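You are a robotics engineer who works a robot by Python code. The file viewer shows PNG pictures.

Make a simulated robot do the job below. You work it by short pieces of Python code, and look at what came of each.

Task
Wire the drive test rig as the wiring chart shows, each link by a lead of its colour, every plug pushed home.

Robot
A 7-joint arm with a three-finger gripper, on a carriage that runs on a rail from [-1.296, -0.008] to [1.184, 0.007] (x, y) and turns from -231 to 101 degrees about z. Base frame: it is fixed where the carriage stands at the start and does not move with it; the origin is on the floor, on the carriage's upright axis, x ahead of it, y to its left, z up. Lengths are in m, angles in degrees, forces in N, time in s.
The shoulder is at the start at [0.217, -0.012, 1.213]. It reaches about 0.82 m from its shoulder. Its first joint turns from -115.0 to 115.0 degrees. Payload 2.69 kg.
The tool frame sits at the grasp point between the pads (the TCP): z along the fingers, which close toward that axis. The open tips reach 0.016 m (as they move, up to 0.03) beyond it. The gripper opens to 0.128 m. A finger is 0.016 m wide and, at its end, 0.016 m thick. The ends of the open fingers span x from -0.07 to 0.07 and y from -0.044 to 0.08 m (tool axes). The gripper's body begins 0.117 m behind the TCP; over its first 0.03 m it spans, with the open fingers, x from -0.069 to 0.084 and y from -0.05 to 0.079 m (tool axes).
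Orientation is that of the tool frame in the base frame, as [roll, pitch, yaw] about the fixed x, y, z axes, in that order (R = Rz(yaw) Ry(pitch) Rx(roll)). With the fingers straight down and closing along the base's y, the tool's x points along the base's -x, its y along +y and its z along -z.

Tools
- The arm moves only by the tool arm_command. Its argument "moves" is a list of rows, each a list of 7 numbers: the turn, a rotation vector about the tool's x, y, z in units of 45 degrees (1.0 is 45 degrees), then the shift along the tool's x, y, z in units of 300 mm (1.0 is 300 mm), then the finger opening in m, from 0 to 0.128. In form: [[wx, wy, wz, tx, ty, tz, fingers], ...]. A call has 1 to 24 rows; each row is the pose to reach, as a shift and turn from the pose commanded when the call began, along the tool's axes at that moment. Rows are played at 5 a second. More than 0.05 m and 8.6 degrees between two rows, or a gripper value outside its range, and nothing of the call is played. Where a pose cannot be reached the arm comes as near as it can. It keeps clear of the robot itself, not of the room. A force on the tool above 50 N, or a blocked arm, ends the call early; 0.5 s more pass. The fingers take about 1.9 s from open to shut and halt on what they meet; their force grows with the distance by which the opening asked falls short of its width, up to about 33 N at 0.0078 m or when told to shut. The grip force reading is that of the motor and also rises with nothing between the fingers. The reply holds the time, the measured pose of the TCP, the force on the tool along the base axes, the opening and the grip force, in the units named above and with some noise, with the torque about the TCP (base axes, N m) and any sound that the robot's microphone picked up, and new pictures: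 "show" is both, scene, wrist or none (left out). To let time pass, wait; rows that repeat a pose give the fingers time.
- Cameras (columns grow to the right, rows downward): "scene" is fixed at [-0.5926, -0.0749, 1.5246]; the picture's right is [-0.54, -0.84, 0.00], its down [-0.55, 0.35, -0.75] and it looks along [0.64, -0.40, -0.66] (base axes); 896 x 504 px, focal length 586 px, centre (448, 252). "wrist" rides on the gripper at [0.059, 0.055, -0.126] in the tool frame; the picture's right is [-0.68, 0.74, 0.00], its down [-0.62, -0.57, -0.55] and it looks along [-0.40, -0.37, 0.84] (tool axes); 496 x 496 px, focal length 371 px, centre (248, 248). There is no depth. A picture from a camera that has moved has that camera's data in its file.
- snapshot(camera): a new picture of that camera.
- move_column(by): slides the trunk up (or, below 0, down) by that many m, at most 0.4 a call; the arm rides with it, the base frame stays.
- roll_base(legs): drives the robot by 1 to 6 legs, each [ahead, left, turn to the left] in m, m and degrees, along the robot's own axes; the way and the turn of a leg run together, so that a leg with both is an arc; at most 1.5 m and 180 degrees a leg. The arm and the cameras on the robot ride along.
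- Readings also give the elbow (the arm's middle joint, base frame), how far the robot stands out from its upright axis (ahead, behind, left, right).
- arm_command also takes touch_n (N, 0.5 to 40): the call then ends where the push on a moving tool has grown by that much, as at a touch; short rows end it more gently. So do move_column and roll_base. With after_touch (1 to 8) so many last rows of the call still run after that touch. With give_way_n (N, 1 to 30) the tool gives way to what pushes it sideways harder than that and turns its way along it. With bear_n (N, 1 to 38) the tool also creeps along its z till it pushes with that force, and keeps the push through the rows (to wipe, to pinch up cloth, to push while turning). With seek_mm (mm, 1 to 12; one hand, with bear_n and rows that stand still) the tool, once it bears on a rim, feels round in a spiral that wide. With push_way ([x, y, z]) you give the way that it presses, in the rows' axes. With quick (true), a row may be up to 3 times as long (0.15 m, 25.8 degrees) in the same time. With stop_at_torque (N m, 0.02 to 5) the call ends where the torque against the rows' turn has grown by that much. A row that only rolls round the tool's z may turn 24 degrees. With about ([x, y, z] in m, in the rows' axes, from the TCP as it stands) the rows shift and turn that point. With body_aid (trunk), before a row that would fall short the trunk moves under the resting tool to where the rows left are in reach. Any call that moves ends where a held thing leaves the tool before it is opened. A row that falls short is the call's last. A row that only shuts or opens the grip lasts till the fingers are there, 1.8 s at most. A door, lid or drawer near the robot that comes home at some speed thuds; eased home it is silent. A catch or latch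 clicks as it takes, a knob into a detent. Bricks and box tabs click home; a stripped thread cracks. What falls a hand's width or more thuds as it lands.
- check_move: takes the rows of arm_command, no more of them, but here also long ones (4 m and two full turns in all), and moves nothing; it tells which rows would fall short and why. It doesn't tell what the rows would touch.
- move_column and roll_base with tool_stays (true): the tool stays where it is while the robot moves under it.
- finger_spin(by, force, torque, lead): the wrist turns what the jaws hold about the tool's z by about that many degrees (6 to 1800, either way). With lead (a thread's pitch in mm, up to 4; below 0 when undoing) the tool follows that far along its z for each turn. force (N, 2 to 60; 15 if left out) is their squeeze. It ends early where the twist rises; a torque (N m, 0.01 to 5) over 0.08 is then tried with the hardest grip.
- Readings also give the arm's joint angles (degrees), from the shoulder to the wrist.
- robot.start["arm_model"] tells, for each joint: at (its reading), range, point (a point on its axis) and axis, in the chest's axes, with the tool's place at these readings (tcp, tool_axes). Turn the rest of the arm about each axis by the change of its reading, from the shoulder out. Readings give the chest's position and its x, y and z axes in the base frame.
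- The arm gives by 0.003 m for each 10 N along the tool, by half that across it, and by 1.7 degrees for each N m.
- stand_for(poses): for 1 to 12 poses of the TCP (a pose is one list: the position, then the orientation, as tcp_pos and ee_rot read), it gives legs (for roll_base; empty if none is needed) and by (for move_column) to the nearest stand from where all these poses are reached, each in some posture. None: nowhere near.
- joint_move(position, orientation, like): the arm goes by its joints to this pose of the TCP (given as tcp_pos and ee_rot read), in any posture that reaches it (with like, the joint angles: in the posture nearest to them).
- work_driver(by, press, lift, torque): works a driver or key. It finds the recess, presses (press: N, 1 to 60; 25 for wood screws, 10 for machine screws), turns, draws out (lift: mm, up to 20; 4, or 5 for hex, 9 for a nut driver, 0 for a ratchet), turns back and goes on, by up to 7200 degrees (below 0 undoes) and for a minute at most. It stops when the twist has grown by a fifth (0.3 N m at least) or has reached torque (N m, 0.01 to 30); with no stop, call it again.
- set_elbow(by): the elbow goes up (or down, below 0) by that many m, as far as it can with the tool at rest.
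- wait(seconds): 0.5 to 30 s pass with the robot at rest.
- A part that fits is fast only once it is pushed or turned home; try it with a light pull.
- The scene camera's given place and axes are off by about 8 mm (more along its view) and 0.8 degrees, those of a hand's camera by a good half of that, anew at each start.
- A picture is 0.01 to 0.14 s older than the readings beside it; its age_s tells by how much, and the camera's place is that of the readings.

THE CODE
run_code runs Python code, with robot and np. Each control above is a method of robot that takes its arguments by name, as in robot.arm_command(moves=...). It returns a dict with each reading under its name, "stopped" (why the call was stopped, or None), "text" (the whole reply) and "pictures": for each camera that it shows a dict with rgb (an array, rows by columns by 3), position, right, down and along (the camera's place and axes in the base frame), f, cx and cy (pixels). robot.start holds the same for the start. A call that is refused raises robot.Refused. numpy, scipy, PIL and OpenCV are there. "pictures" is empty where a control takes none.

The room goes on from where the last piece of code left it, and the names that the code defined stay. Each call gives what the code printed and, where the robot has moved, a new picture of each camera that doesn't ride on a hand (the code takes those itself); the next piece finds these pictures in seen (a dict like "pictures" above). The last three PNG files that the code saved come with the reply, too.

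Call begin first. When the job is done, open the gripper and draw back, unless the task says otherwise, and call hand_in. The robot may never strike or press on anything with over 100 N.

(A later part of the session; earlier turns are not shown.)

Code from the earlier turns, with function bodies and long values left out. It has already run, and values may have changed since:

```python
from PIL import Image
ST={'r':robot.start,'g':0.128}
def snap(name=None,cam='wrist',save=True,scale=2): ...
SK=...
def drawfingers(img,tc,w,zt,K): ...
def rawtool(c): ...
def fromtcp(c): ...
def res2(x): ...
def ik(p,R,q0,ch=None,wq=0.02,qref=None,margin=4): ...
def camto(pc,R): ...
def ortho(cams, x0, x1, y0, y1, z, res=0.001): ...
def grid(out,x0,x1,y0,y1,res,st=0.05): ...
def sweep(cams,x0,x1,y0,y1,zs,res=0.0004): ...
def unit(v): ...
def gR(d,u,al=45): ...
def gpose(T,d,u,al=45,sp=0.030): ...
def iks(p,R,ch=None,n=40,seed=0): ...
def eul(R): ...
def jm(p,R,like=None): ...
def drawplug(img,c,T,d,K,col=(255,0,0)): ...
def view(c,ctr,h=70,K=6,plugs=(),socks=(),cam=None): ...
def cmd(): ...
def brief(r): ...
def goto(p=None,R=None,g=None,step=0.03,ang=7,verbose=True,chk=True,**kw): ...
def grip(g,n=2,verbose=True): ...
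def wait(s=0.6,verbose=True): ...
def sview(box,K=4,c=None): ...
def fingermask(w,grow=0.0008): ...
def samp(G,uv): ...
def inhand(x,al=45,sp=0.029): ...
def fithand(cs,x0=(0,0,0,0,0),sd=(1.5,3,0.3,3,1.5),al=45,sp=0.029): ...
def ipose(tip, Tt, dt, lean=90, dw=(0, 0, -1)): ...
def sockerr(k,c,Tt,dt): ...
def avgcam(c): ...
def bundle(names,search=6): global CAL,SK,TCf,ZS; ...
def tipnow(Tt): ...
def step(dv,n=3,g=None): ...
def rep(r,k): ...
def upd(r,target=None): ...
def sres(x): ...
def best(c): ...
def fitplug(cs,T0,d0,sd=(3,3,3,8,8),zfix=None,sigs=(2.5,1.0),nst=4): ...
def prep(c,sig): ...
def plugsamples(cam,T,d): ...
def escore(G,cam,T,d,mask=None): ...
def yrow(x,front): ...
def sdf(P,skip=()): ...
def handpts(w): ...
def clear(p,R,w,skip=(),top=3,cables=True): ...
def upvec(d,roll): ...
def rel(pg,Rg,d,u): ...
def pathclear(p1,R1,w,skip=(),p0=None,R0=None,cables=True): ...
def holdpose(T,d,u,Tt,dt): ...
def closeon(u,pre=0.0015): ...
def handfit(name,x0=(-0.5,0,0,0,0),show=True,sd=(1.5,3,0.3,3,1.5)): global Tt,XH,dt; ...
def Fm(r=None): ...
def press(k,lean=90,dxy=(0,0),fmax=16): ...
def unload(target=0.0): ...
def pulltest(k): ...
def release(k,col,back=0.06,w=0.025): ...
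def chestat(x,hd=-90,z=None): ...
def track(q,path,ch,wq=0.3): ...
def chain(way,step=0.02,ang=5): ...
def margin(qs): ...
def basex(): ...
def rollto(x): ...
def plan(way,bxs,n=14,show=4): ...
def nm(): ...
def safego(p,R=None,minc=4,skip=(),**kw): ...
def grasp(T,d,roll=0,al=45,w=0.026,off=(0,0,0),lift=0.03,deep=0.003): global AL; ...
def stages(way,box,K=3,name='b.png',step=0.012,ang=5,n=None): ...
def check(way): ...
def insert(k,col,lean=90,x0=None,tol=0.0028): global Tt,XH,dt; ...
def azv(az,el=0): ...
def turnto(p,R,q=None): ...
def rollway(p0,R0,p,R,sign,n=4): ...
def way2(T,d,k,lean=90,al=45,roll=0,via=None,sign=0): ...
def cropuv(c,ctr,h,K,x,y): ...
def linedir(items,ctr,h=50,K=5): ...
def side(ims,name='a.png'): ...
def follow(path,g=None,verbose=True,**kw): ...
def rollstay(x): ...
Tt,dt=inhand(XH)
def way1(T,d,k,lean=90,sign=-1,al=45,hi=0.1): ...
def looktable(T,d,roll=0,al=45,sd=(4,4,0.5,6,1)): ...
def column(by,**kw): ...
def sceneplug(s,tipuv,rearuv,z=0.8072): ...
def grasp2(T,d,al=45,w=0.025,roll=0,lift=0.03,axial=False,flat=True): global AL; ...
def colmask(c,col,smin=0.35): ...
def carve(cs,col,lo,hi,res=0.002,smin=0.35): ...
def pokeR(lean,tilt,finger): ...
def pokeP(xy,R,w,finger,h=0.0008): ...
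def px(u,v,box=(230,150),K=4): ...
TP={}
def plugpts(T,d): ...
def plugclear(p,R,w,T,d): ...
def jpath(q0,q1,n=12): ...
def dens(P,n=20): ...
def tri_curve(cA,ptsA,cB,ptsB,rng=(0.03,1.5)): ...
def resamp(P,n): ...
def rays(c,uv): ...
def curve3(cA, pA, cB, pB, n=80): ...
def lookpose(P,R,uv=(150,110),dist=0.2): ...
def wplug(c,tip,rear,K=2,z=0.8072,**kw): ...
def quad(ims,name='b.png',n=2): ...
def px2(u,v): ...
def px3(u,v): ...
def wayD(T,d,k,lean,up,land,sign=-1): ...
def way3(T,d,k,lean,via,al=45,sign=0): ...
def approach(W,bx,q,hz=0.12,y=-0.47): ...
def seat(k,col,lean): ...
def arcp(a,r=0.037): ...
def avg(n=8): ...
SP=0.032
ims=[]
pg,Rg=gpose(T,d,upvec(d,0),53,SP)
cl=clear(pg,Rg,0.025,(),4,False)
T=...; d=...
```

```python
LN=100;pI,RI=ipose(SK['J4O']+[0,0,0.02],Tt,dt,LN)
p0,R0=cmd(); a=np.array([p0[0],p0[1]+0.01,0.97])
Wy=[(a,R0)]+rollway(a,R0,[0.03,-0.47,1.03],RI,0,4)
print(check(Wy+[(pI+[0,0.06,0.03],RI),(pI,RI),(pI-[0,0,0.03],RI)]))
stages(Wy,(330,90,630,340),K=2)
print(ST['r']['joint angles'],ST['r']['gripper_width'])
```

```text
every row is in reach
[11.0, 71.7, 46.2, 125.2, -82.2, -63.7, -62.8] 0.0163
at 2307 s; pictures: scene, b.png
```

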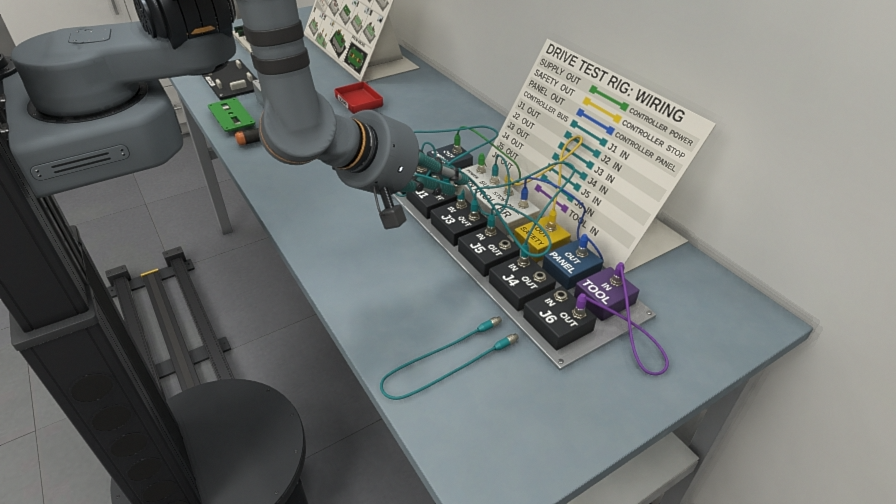

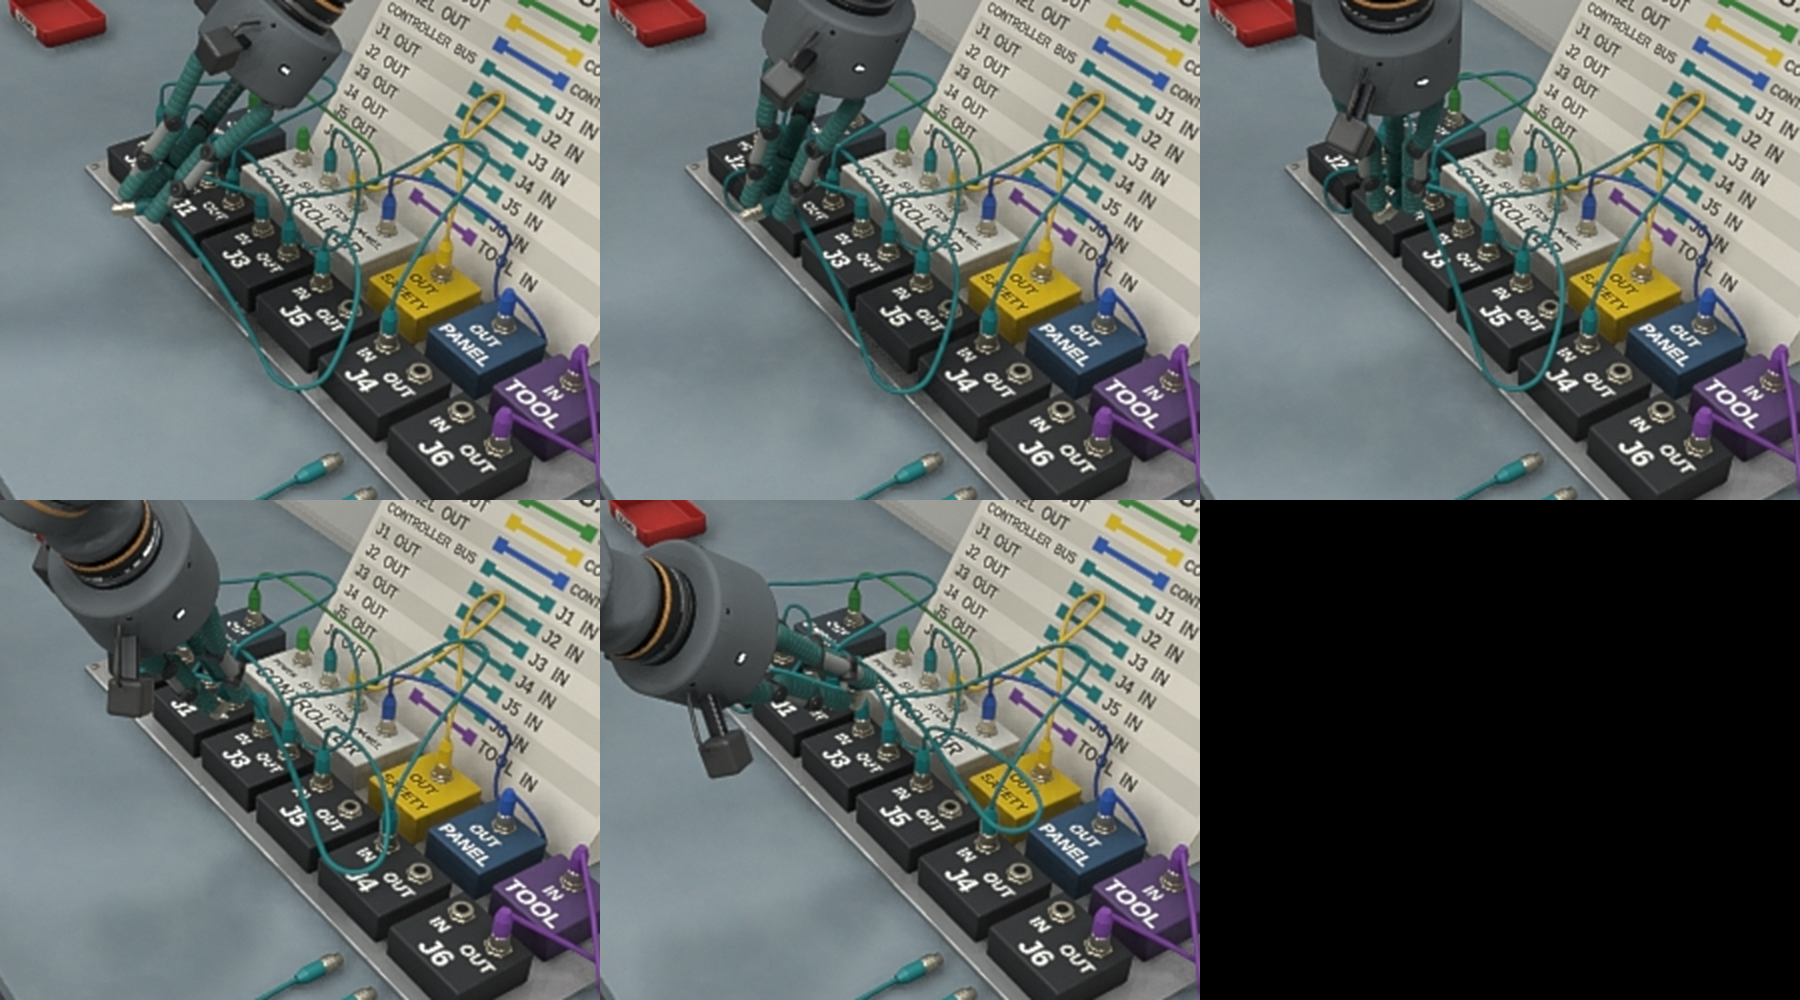

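```python
print(pI)
Wy=[(np.array([-0.04,-0.49,1.02]),RI),(np.array([-0.075,-0.53,0.98]),RI),(pI,RI)]
stages(Wy,(400,130,660,340),K=3)
c=snap(nm(),'wrist',save=False);Image.fromarray(c['rgb']).resize((992,992),Image.LANCZOS).save('a.png')
```

```text
[-0.0762 -0.5686  0.9094]
at 2318 s; pictures: scene, b.png, a.png
```

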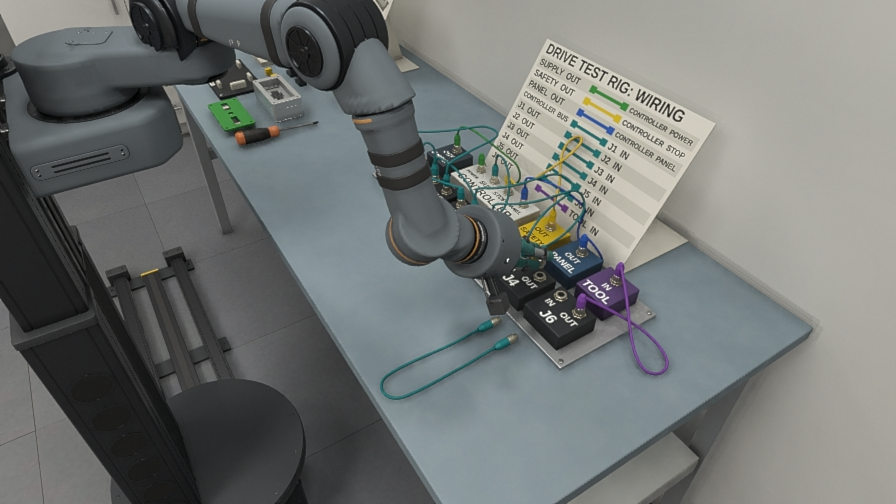

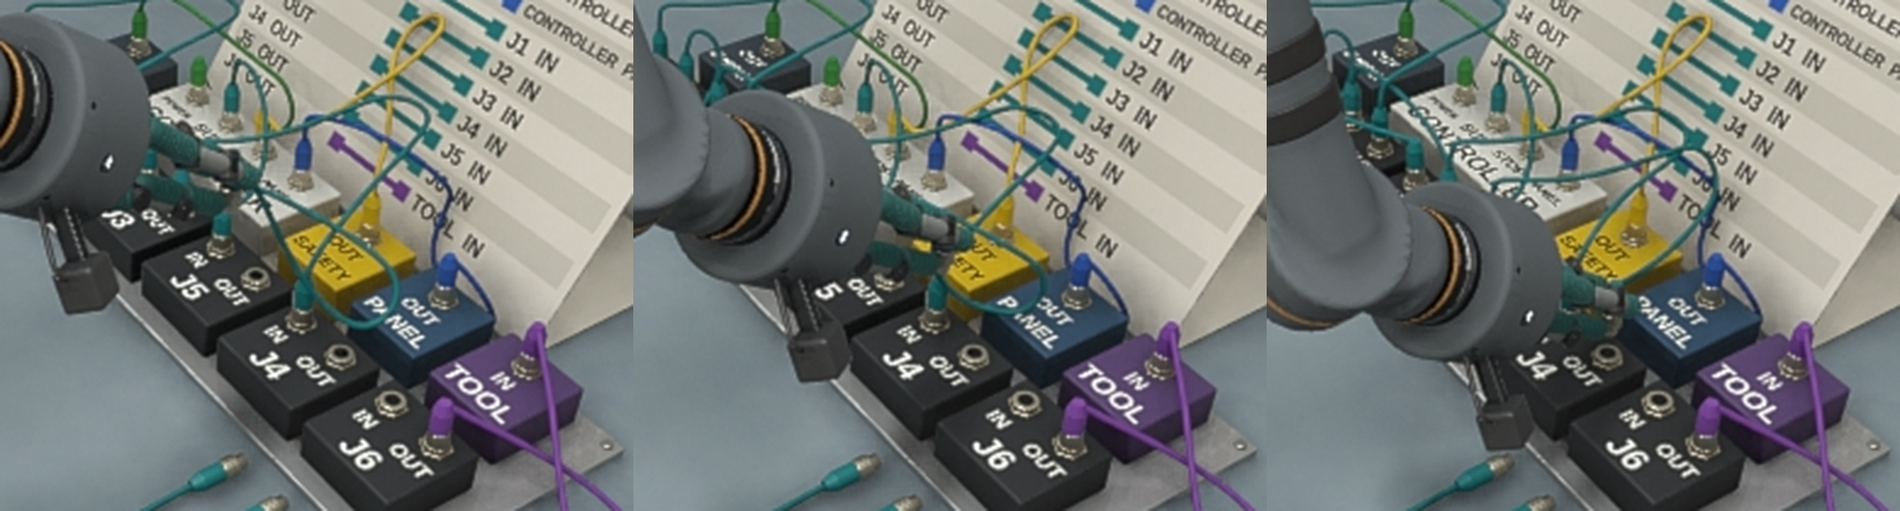

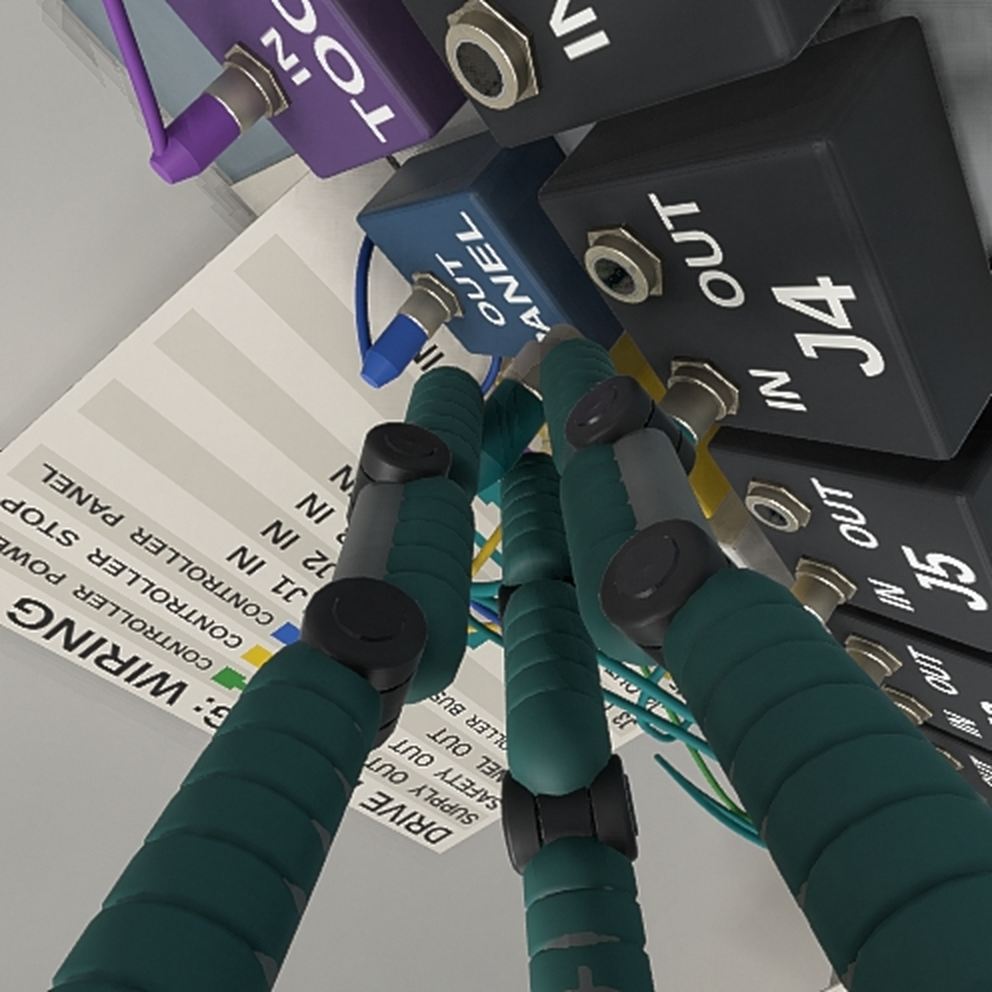

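```python
print(clear(*ipose(SK['J4O']+[0,0,-0.008],Tt,dt,100),0.0163,(),4,False))
ok=insert('J4O','teal',100); print(ok)
```

```text
[(4.0, 'J4', 'Atip'), (5.8, 'skJ4O', 'Af'), (15.4, 'skJ4I', 'Ctip'), (24.4, 'J6', 'Atip')]
inhand [-1.07  0.6  -0.01  1.4  -0.43] 97 w 0.0163
sock (array([-0.0002, -0.0005,  0.    ]), array([0.0007, 0.0013, 0.0192]), array([-0.0087,  0.0206, -0.9997]))
J4O OK -1.5:0.2(0.2,0.0) 0.5:1.5(-0.1,-0.1) 1.5:2.6(-0.2,-0.6) 1.7:4.3(0.4,-0.5) 1.6:6.6(0.7,-0.5) 2.5:8.6(0.7,-0.3) 2.9:9.7(0.9,-0.7) 4.5:11.7(0.5,-0.9) heard: snap 6.9:9.2(0.9,-0.5) 7.3:10.9(1.5,0.2) 8.3:12.8(1.8,0.5) 8.3:16.7(1.6,-0.2)
pull [-0.2  0.1 -3. ] rise mm 0.4 depth 7.8 [ 0.4 -0.1  0.5]
True
at 2348 s; pictures: scene, a.png
```

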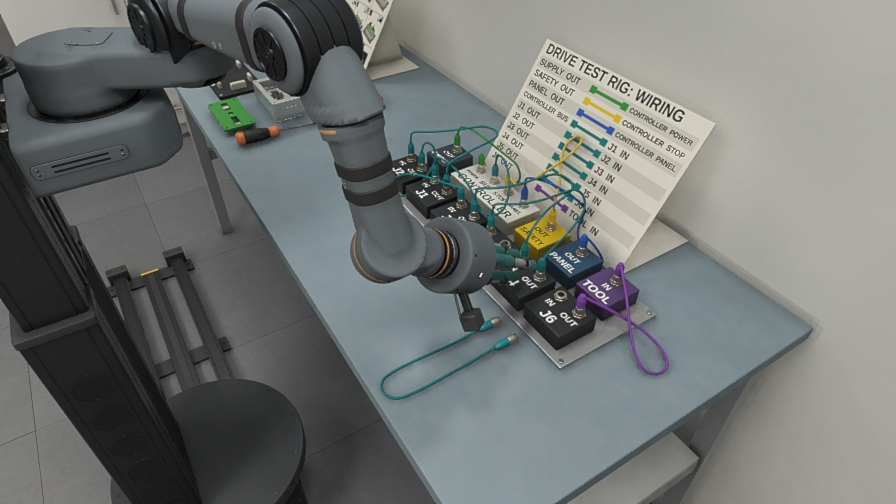

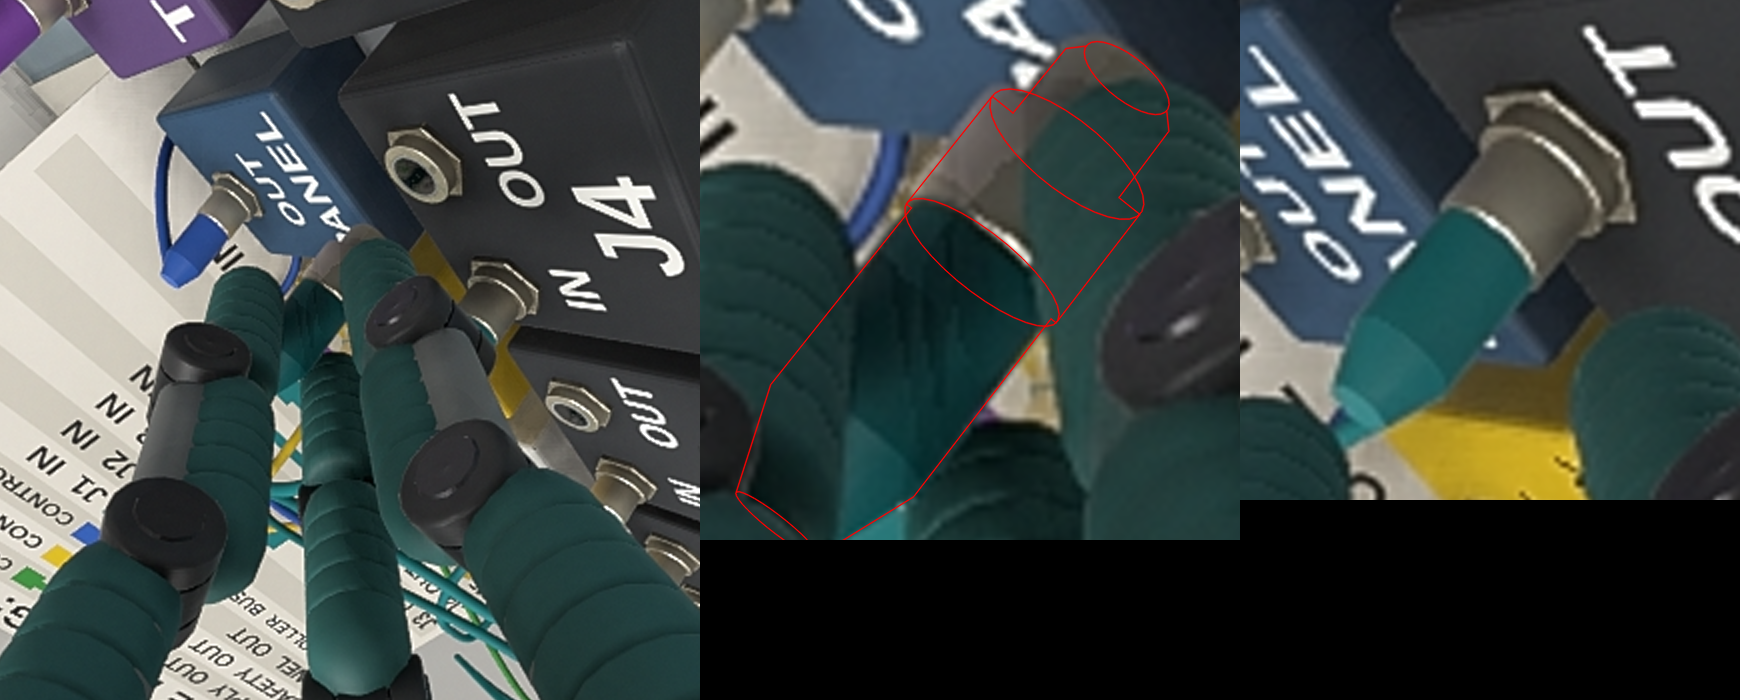

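```python
AL=45;SP=0.029
safego(cmd()[0]+[0,0.03,0.03],step=0.012); safego(np.array([0.08,-0.46,1.06]),step=0.02); wait(1.0,False)
s=snap(nm(),'scene',save=False)
T,d=fitplug([s],*TP['T6a']); Tb,db=fitplug([s],*TP['T6b'])
sview((370,150,680,410),5,s).save('a.png')
T_,d_=inhand([-1,0,0,0,0],45,0.029)
W=wayD(T,d,'J5O',52,(0.03,-0.42),(0.20,-0.37))
bx,q=plan(W,[0.25,0.32,0.40,0.48])
print(clear(*W[1],0.025,(),4,False))
for ln in (70,80,90,100): print(ln,clear(*ipose(SK['J5O']+[0,0,-0.008],T_,d_,ln),0.025,(),4,False))
```

```text
fit [-0.1311 -0.5034  0.8065] [ 0.0537 -0.9982 -0.0259] az -86.9 el -1.5 [-0.2 -0.1 -0.2 -1.4 -1.5] 140
fit [-0.0868 -0.5024  0.8064] [ 0.0422 -0.9988 -0.0249] az -87.6 el -1.4 [-0.4 -0.3 -0.3 -1.8 -1.4] 137
plan 7 0.4 [  44.   33.   62.   79. -103.  -59.  160.] [ 60.   9.  21.   4.  54. 106.  14.] 9
plan 5 0.4 [  42.   35.   62.   78. -103.  -60.  161.] [ 54.   5.  23.   7.  53. 105.  13.] 9
plan -26 0.25 [ 98. -52.  48. 117. -54. -41. 120.] [  4.  14.  -0. -12.   7.  88.  18.] 12
plan -27 0.32 [ 28.  51.  55.  97. -97. -55. 144.] [ 49.   5.  11. -14.  57. 110.  30.] 10
[(-0.9, 'table', 'Btip'), (26.1, 'plate', 'Atip'), (32.2, 'J6', 'Atip'), (47.6, 'J4', 'Atip')]
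70 [(-0.7, 'J5', 'Atip'), (5.5, 'skJ5I', 'Ckn'), (6.4, 'skJ5O', 'Atip'), (22.5, 'skJ4I', 'Btip')]
80 [(-0.7, 'J5', 'Atip'), (6.4, 'skJ5O', 'Atip'), (10.2, 'skJ5I', 'Cf'), (21.2, 'skJ4I', 'Btip')]
90 [(-0.7, 'J5', 'Atip'), (6.4, 'skJ5O', 'Atip'), (11.0, 'skJ5I', 'Ctip'), (21.0, 'skJ4I', 'Btip')]
100 [(-0.7, 'J5', 'Atip'), (6.4, 'skJ5O', 'Atip'), (11.2, 'skJ5I', 'Ctip'), (17.2, 'skJ4I', 'Bkn')]
at 2352 s; pictures: scene, a.png
```

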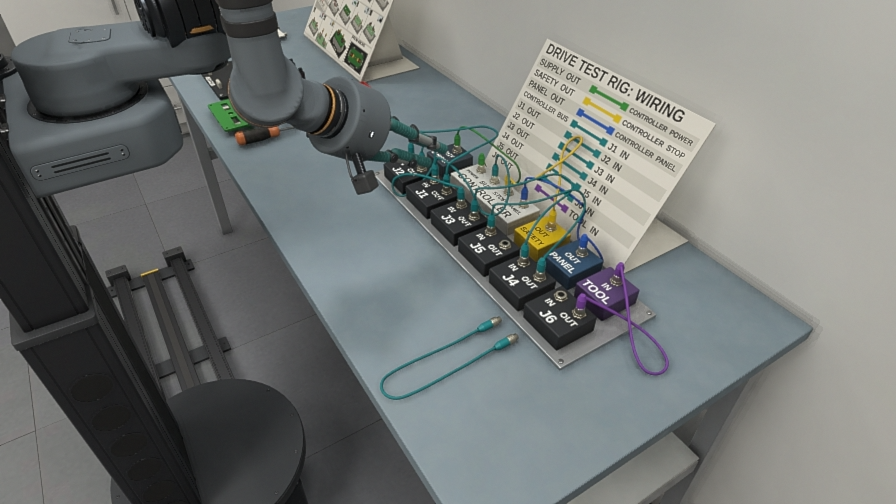

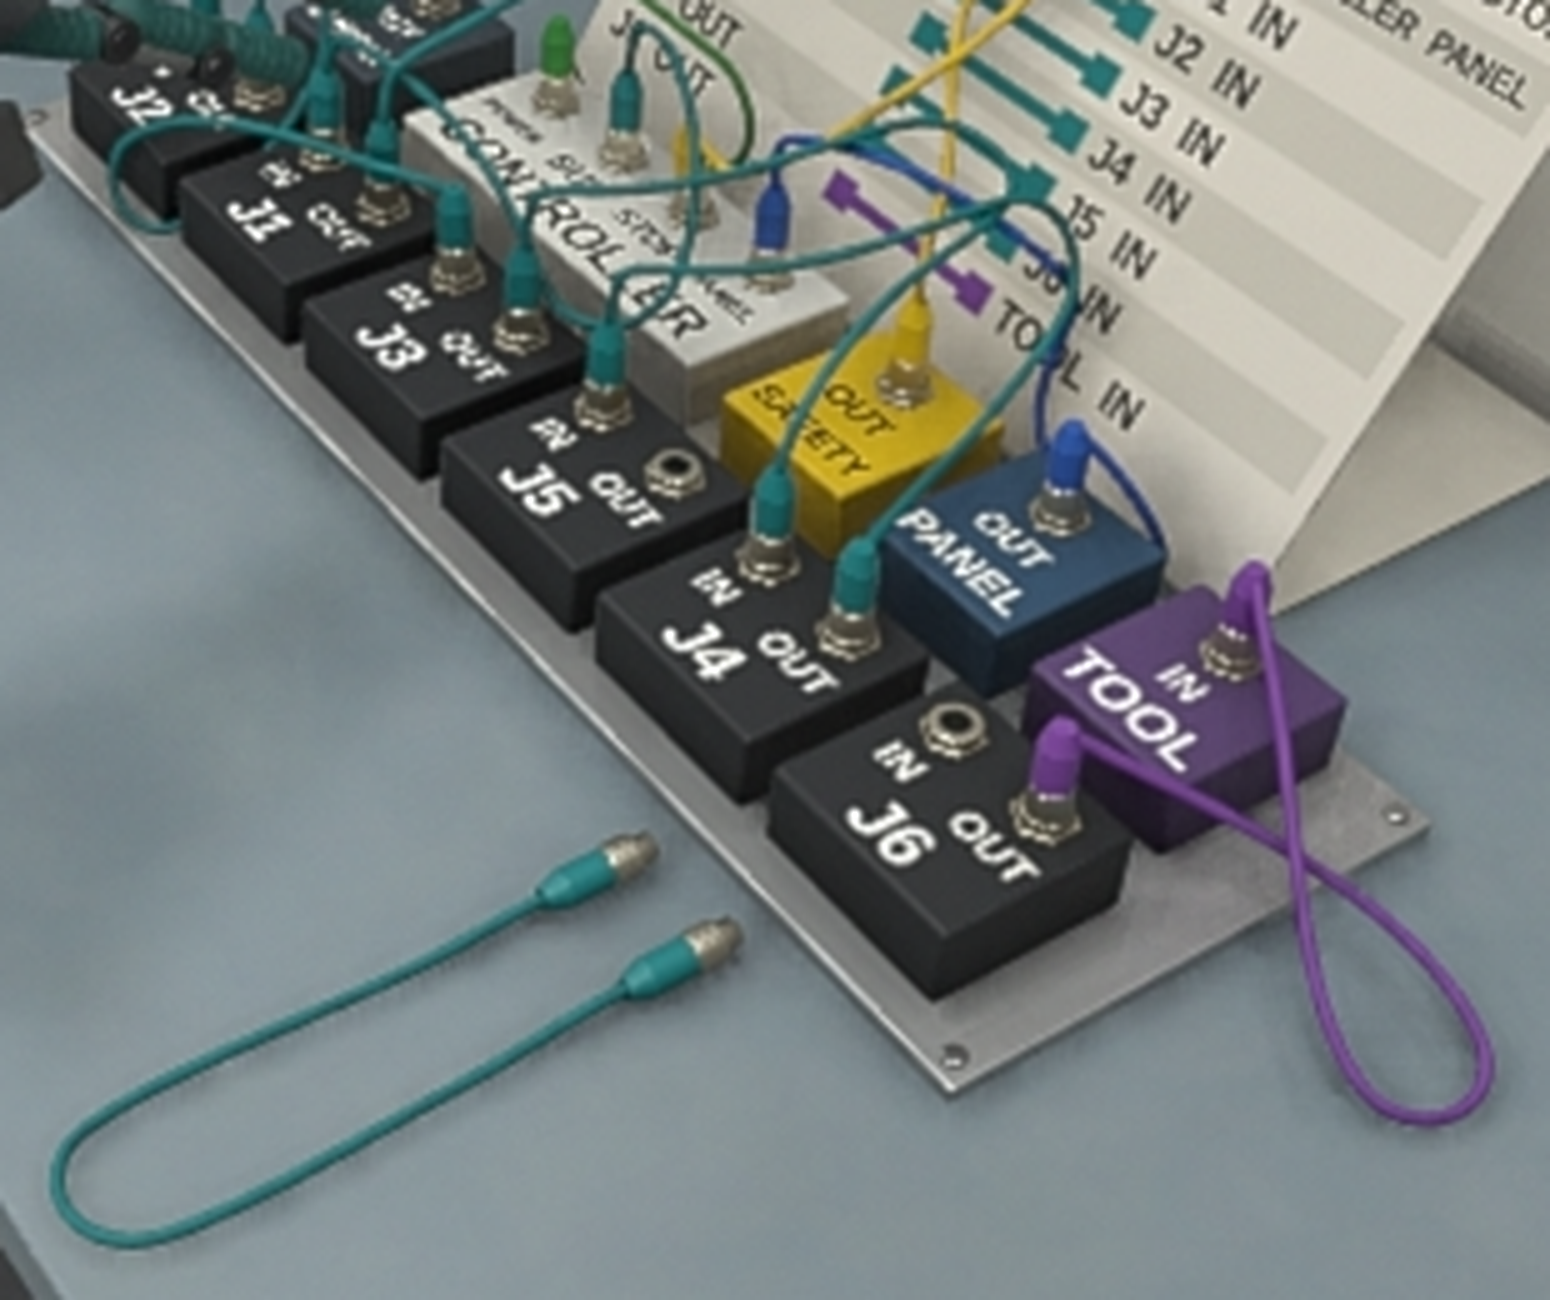

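```python
T=T-[0.0025,0,0]; d=unit([d[0],d[1],0])
W=wayD(T,d,'J5O',52,(0.0,-0.43),(0.18,-0.38))
bx,q=plan(W,[0.34,0.37,0.40,0.43],n=20,show=6)
```

```text
plan 10 0.4 [  45.   33.   63.   78. -101.  -61.  159.] [ 58.  10.  24.   9.  52. 104.  15.] 8
plan 7 0.37 [ 40.  39.  59.  87. -98. -58. 152.] [ 58.  11.  21.   4.  54. 106.  22.] 10
plan 7 0.37 [ 37.  42.  60.  85. -99. -59. 153.] [ 51.   7.  23.   7.  52. 106.  21.] 10
plan 6 0.43 [  50.   27.   67.   68. -104.  -64.  167.] [ 55.  11.  28.  14.  50. 101.   7.] 8
plan 6 0.4 [  43.   36.   63.   77. -102.  -61.  160.] [ 51.   6.  27.  12.  51. 103.  14.] 8
plan 5 0.43 [  48.   29.   67.   67. -104.  -64.  167.] [ 51.   6.  30.  17.  49. 100.   6.] 8
at 2352 s; pictures: none, as the robot has not moved
```

```python
ok=approach(W,bx,q,hz=0.1); print(ok)
if ok: T,d=looktable(T,d,sd=(2.5,2.5,0.3,4,0.7))
```

```text
base [0.3978, 0.0018, -90.3] [0.1579, -0.4681, 1.119] None
joint path (203.3, 'skJ4I', 'Btip') zmin 1.09 ymin -0.47
t 2361.4 p [-0.1357, -0.4633, 1.0899] rot [134.7, -0.1, 3.1] F [-0.1, -0.3, 0.3] T [-0.02, 0.0, 0.0] w 0.0595 gf 0.1
[52.4, 22.3, 47.6, 83.0, -104.8, -64.8, 172.3]
every row is in reach
True
fit [-0.1328 -0.5044  0.8065] [ 0.0101 -0.9999  0.0002] az -89.4 el 0.0 [ 1.1 -1.7 -0.   2.5  0. ] 140
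fit [-0.1328 -0.5043  0.8064] [ 0.0117 -0.9999 -0.0009] az -89.3 el -0.1 [-0.1  0.1 -0.1 -0.1 -0.1] 124
at 2367 s; pictures: scene, a.png
```

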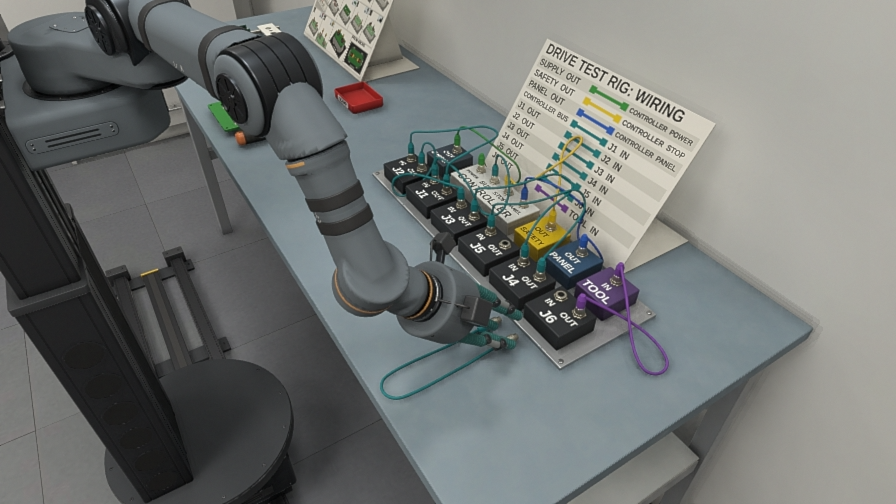

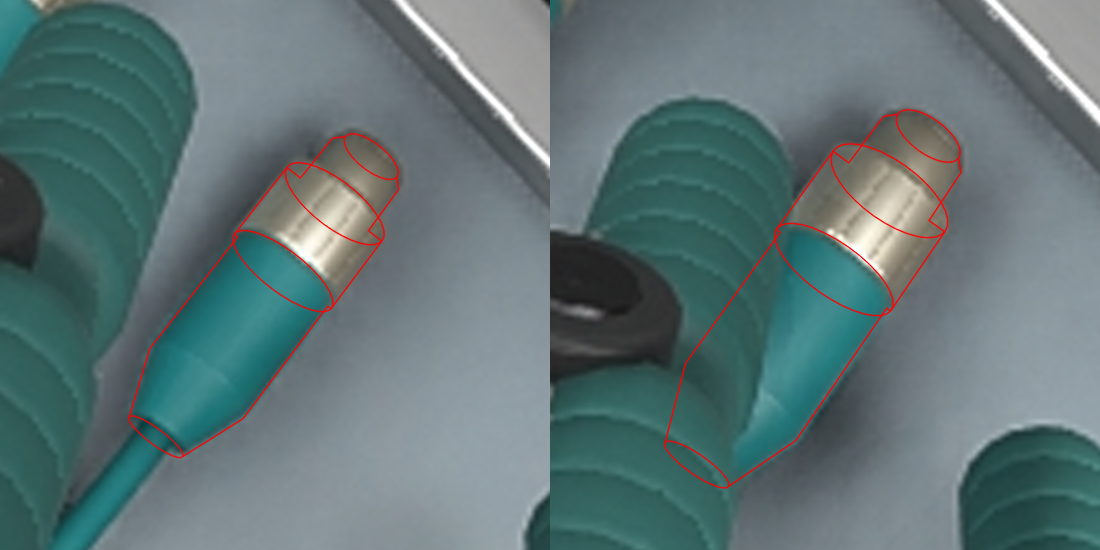

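```python
ok,T,d=grasp2(T,d); print(ok,Tt,dt)
```

```text
fit [-0.1324 -0.5048  0.8072] [ 0.0263 -0.9997 -0.0002] az -88.5 el -0.0 [ 0.5 -0.2 -0.  -0.8 -0. ] 113
cage [5.6 0.6 0.3] moved 0.5 mm 0.8 deg
  touch: stopped in row 6: the force on the tool changed by as much a [-0.1325, -0.4636, 0.8323]
t 2378.9 p [-0.1341, -0.4641, 0.8315] rot [134.8, 0.1, 0.8] F [0.05, -0.12, 2.54] T [-0.04, 0.02, -0.03] w 0.0161 gf 25.5
rel [ 1.4 -0.   0.8] [ 0.6  0.5 -0.8]
inhand [-1.14  0.27  0.02  0.97 -0.63] 106 w 0.0161
True [-0.0003  0.0117  0.0462] [-0.011   0.7189  0.695 ]
at 2380 s; pictures: scene, a.png
```

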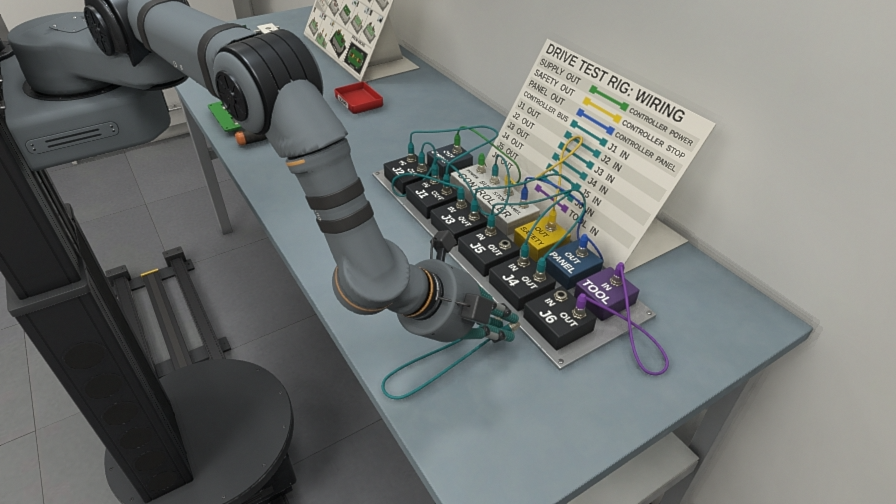

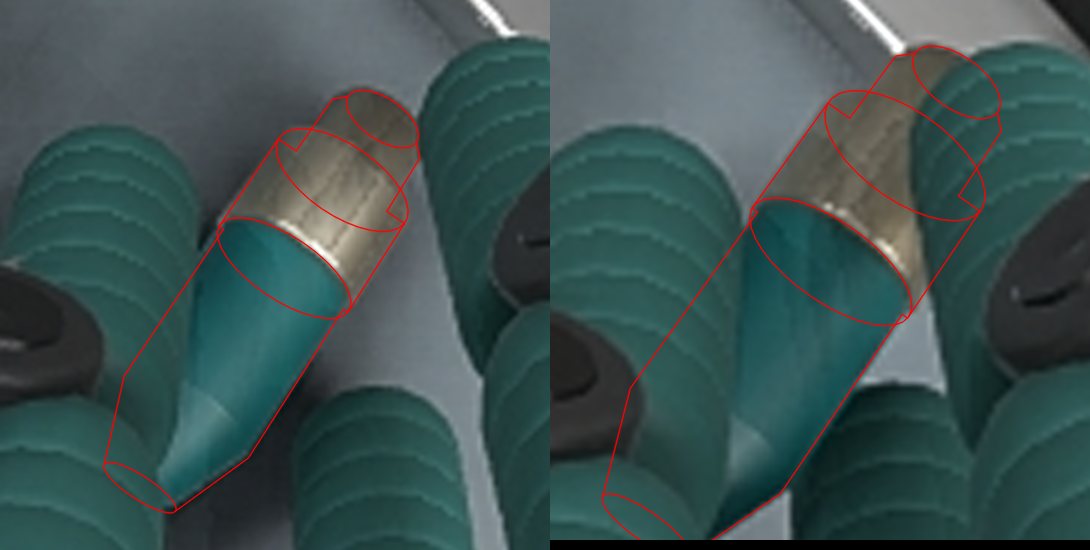

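```python
LN=52;pI,RI=ipose(SK['J5O']+[0,0,0.02],Tt,dt,LN)
p0,R0=cmd()
a=np.array([-0.04,-0.44,1.05]); b=np.array([0.0,-0.43,1.10])
Wy=[(np.array([-0.115,-0.46,0.92]),R0),(np.array([-0.08,-0.45,0.99]),R0),(a,R0)]+rollway(a,R0,b,RI,-1,2)+[(np.array([0.0,-0.43,1.21]),RI)]
print(check(Wy+[(np.array([0.2,-0.36,1.19]),RI),(np.array([0.11,-0.475,0.95]),RI),(pI,RI)]))
stages(Wy,(290,60,630,420),K=2)
print(ST['r']['joint angles'],ST['r']['gripper_width'])
```

```text
every row is in reach
[1.3, 76.2, 7.6, 121.4, -103.7, -34.5, 3.5] 0.0161
at 2402 s; pictures: scene
```

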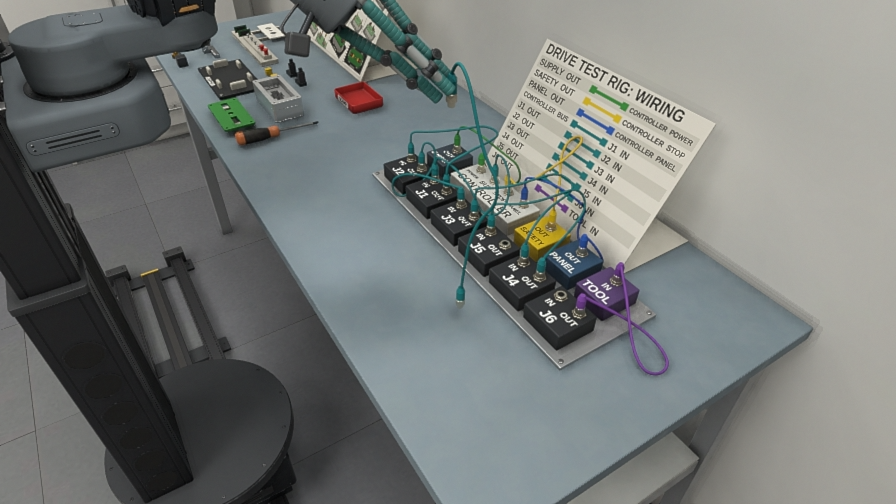

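```python
S=SK['J5O']
def rp(dx,dy,z): return (np.array([S[0]+dx,S[1]+dy,z]),RI)
safego(*rp(0.20,0.24,1.2),step=0.012); wait(3,False)
Wy=[rp(0.20,0.24,1.185),rp(0.20,0.24,1.163),rp(0.18,0.213,1.135),rp(0.155,0.183,1.09),rp(0.12,0.15,1.02),rp(0.08,0.12,0.95)]
stages(Wy,(300,100,600,340),K=2,step=0.008)
```

```text
at 2427 s; pictures: scene, b.png
```

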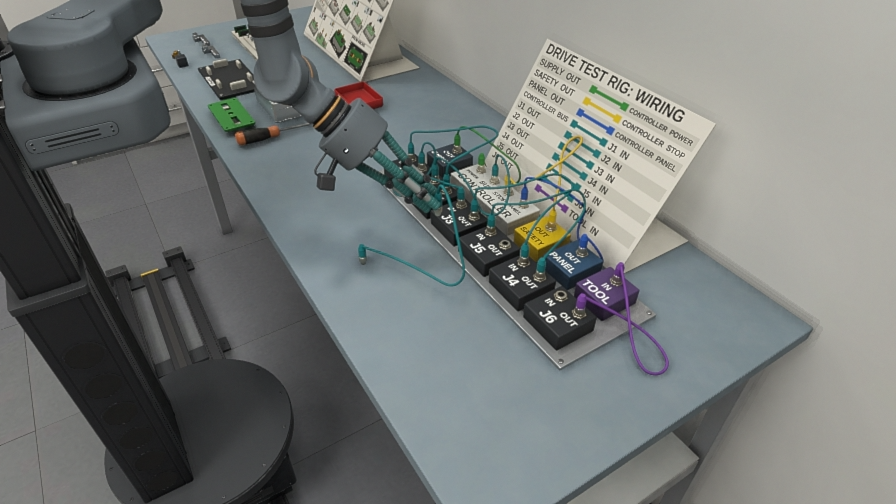

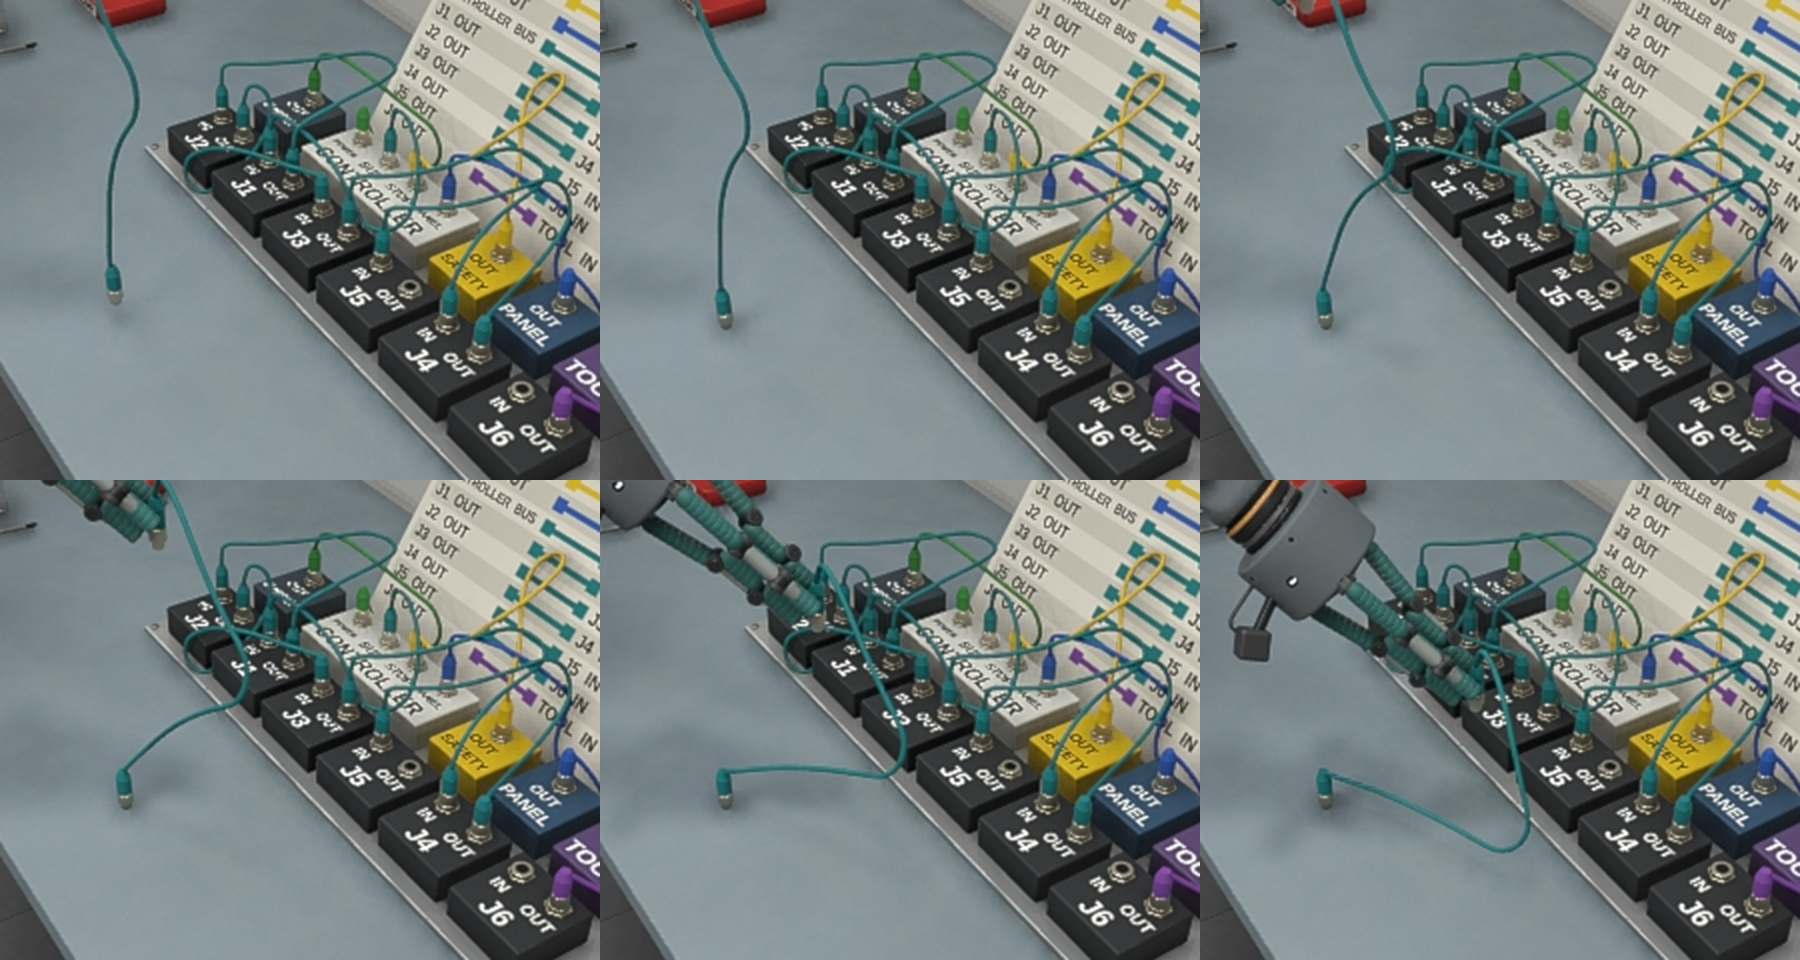

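```python
Wy=[ipose(SK['J5O']+[0.03,0.08,0.03],Tt,dt,58),ipose(SK['J5O']+[0.01,0.04,0.02],Tt,dt,75),ipose(SK['J5O']+[0,0,0.02],Tt,dt,88)]
for w in Wy+[ipose(SK['J5O']+[0,0,-0.008],Tt,dt,88)]:
    print(clear(*w,0.0163,(),3,False))
print(check(Wy+[ipose(SK['J5O']+[0,0,-0.008],Tt,dt,88)]))
stages(Wy,(330,130,630,340),K=2,step=0.008)
c=snap(nm(),'wrist',save=False);Image.fromarray(c['rgb']).resize((992,992),Image.LANCZOS).save('a.png')
```

```text
[(54.5, 'J5', 'Atip'), (63.1, 'J3', 'Atip'), (64.1, 'skJ5I', 'Ctip')]
[(30.9, 'J5', 'Atip'), (31.2, 'skJ5I', 'Ctip'), (53.7, 'J4', 'Atip')]
[(18.1, 'skJ5I', 'Ctip'), (27.4, 'skJ4I', 'Btip'), (27.9, 'skJ5O', 'Atip')]
[(2.8, 'J5', 'Atip'), (6.7, 'skJ5O', 'Atip'), (14.7, 'skJ5I', 'Ctip')]
every row is in reach
at 2438 s; pictures: scene, b.png, a.png
```

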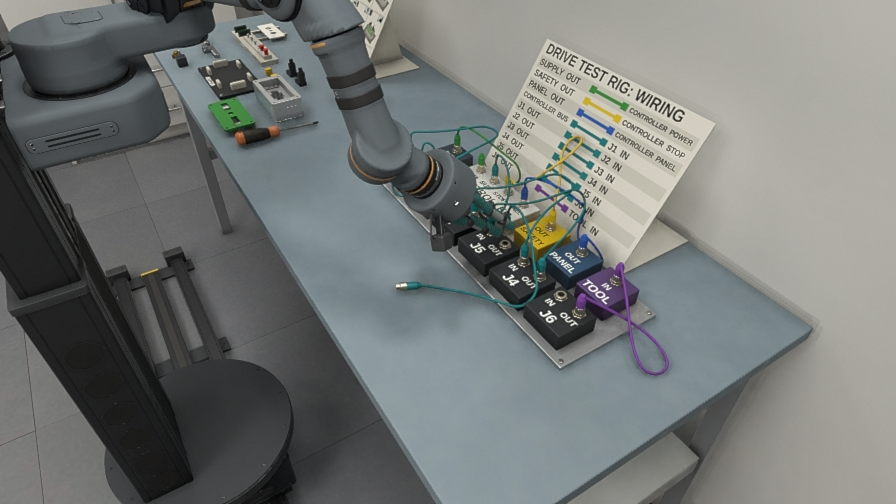

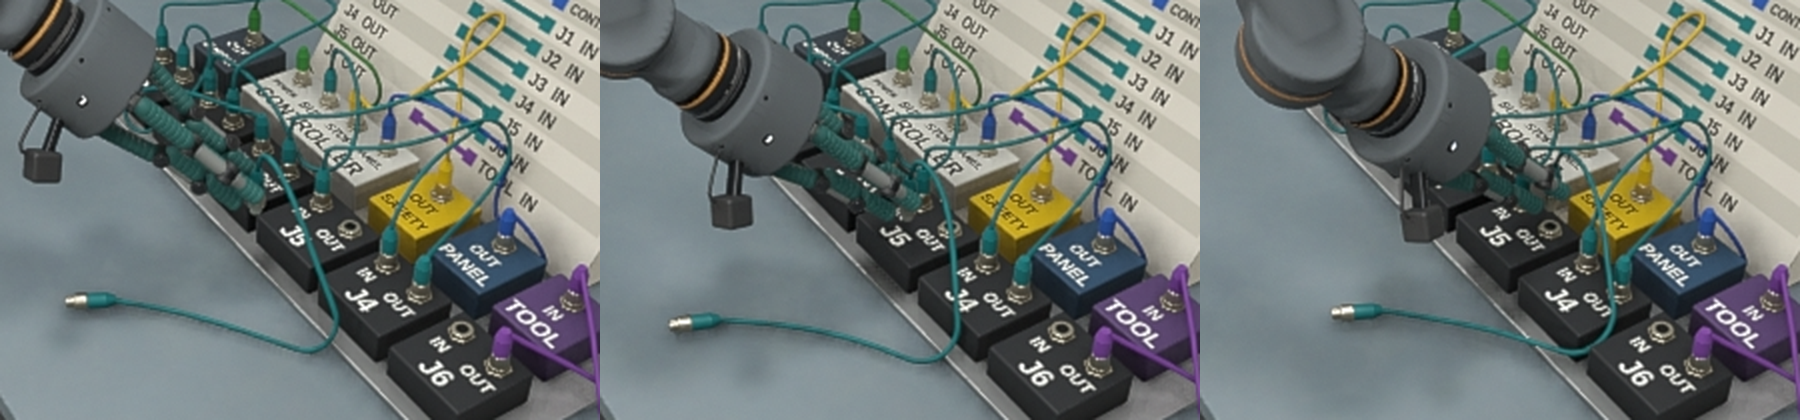

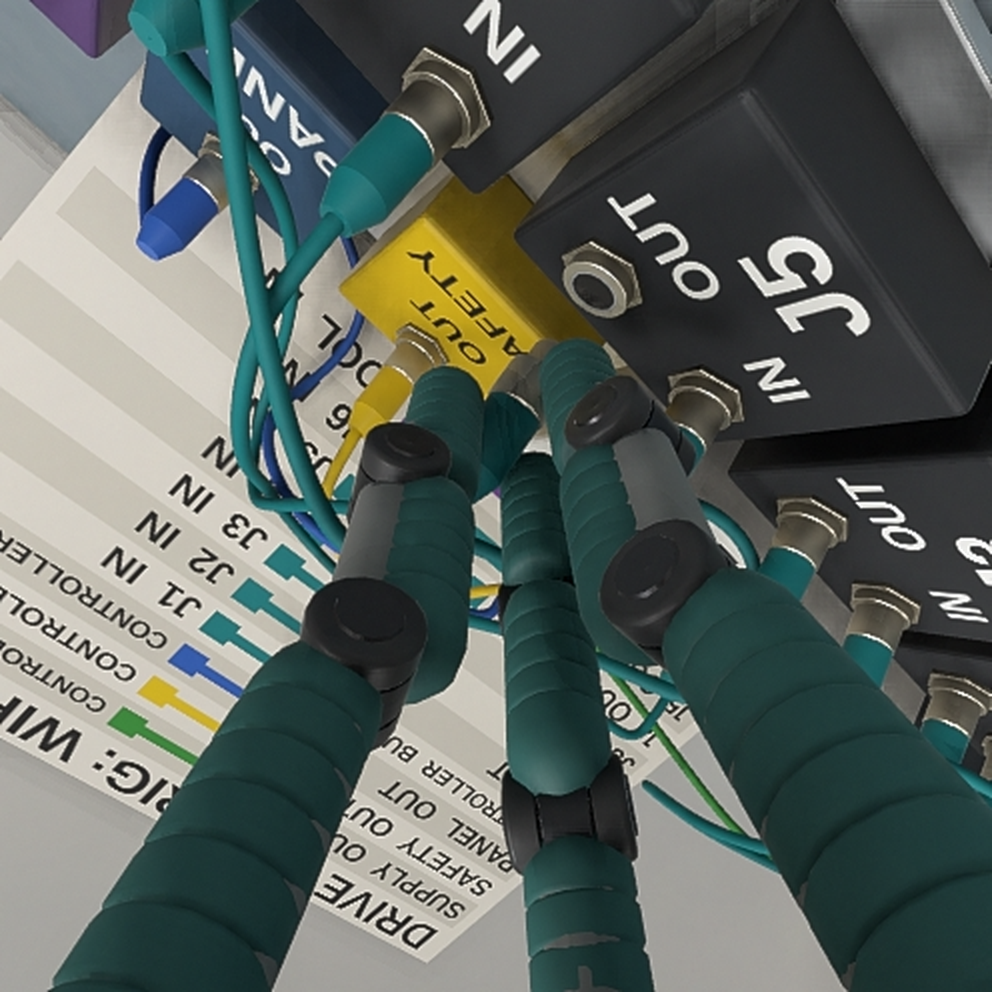

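```python
ok=insert('J5O','teal',88); print(ok)
```

```text
inhand [-1.39  0.27 -0.07  2.18 -1.12] 112 w 0.0161
sock (array([ 0.0008, -0.0008,  0.    ]), array([0.0006, 0.0017, 0.0205]), array([ 0.0086,  0.0247, -0.9997]))
J5O OK -1.1:0.3(0.4,0.0) -0.0:1.3(1.7,-1.1) 2.2:2.9(2.2,-1.3) 2.4:4.3(2.9,-1.0) 3.1:7.2(2.8,-1.1) 3.3:7.8(3.4,-1.1) 3.7:9.4(3.0,-0.7) 5.0:11.1(3.6,-1.1) heard: snap 7.2:8.9(3.9,-0.7) 8.4:9.6(2.9,-1.2) 8.5:12.1(3.4,-1.2) 8.4:14.1(4.1,-0.4)
pull [ 3.2 -0.  -3.6] rise mm -0.4 depth 9.0 [ 3.2 -0.3  0.7]
True
at 2469 s; pictures: scene, a.png
```

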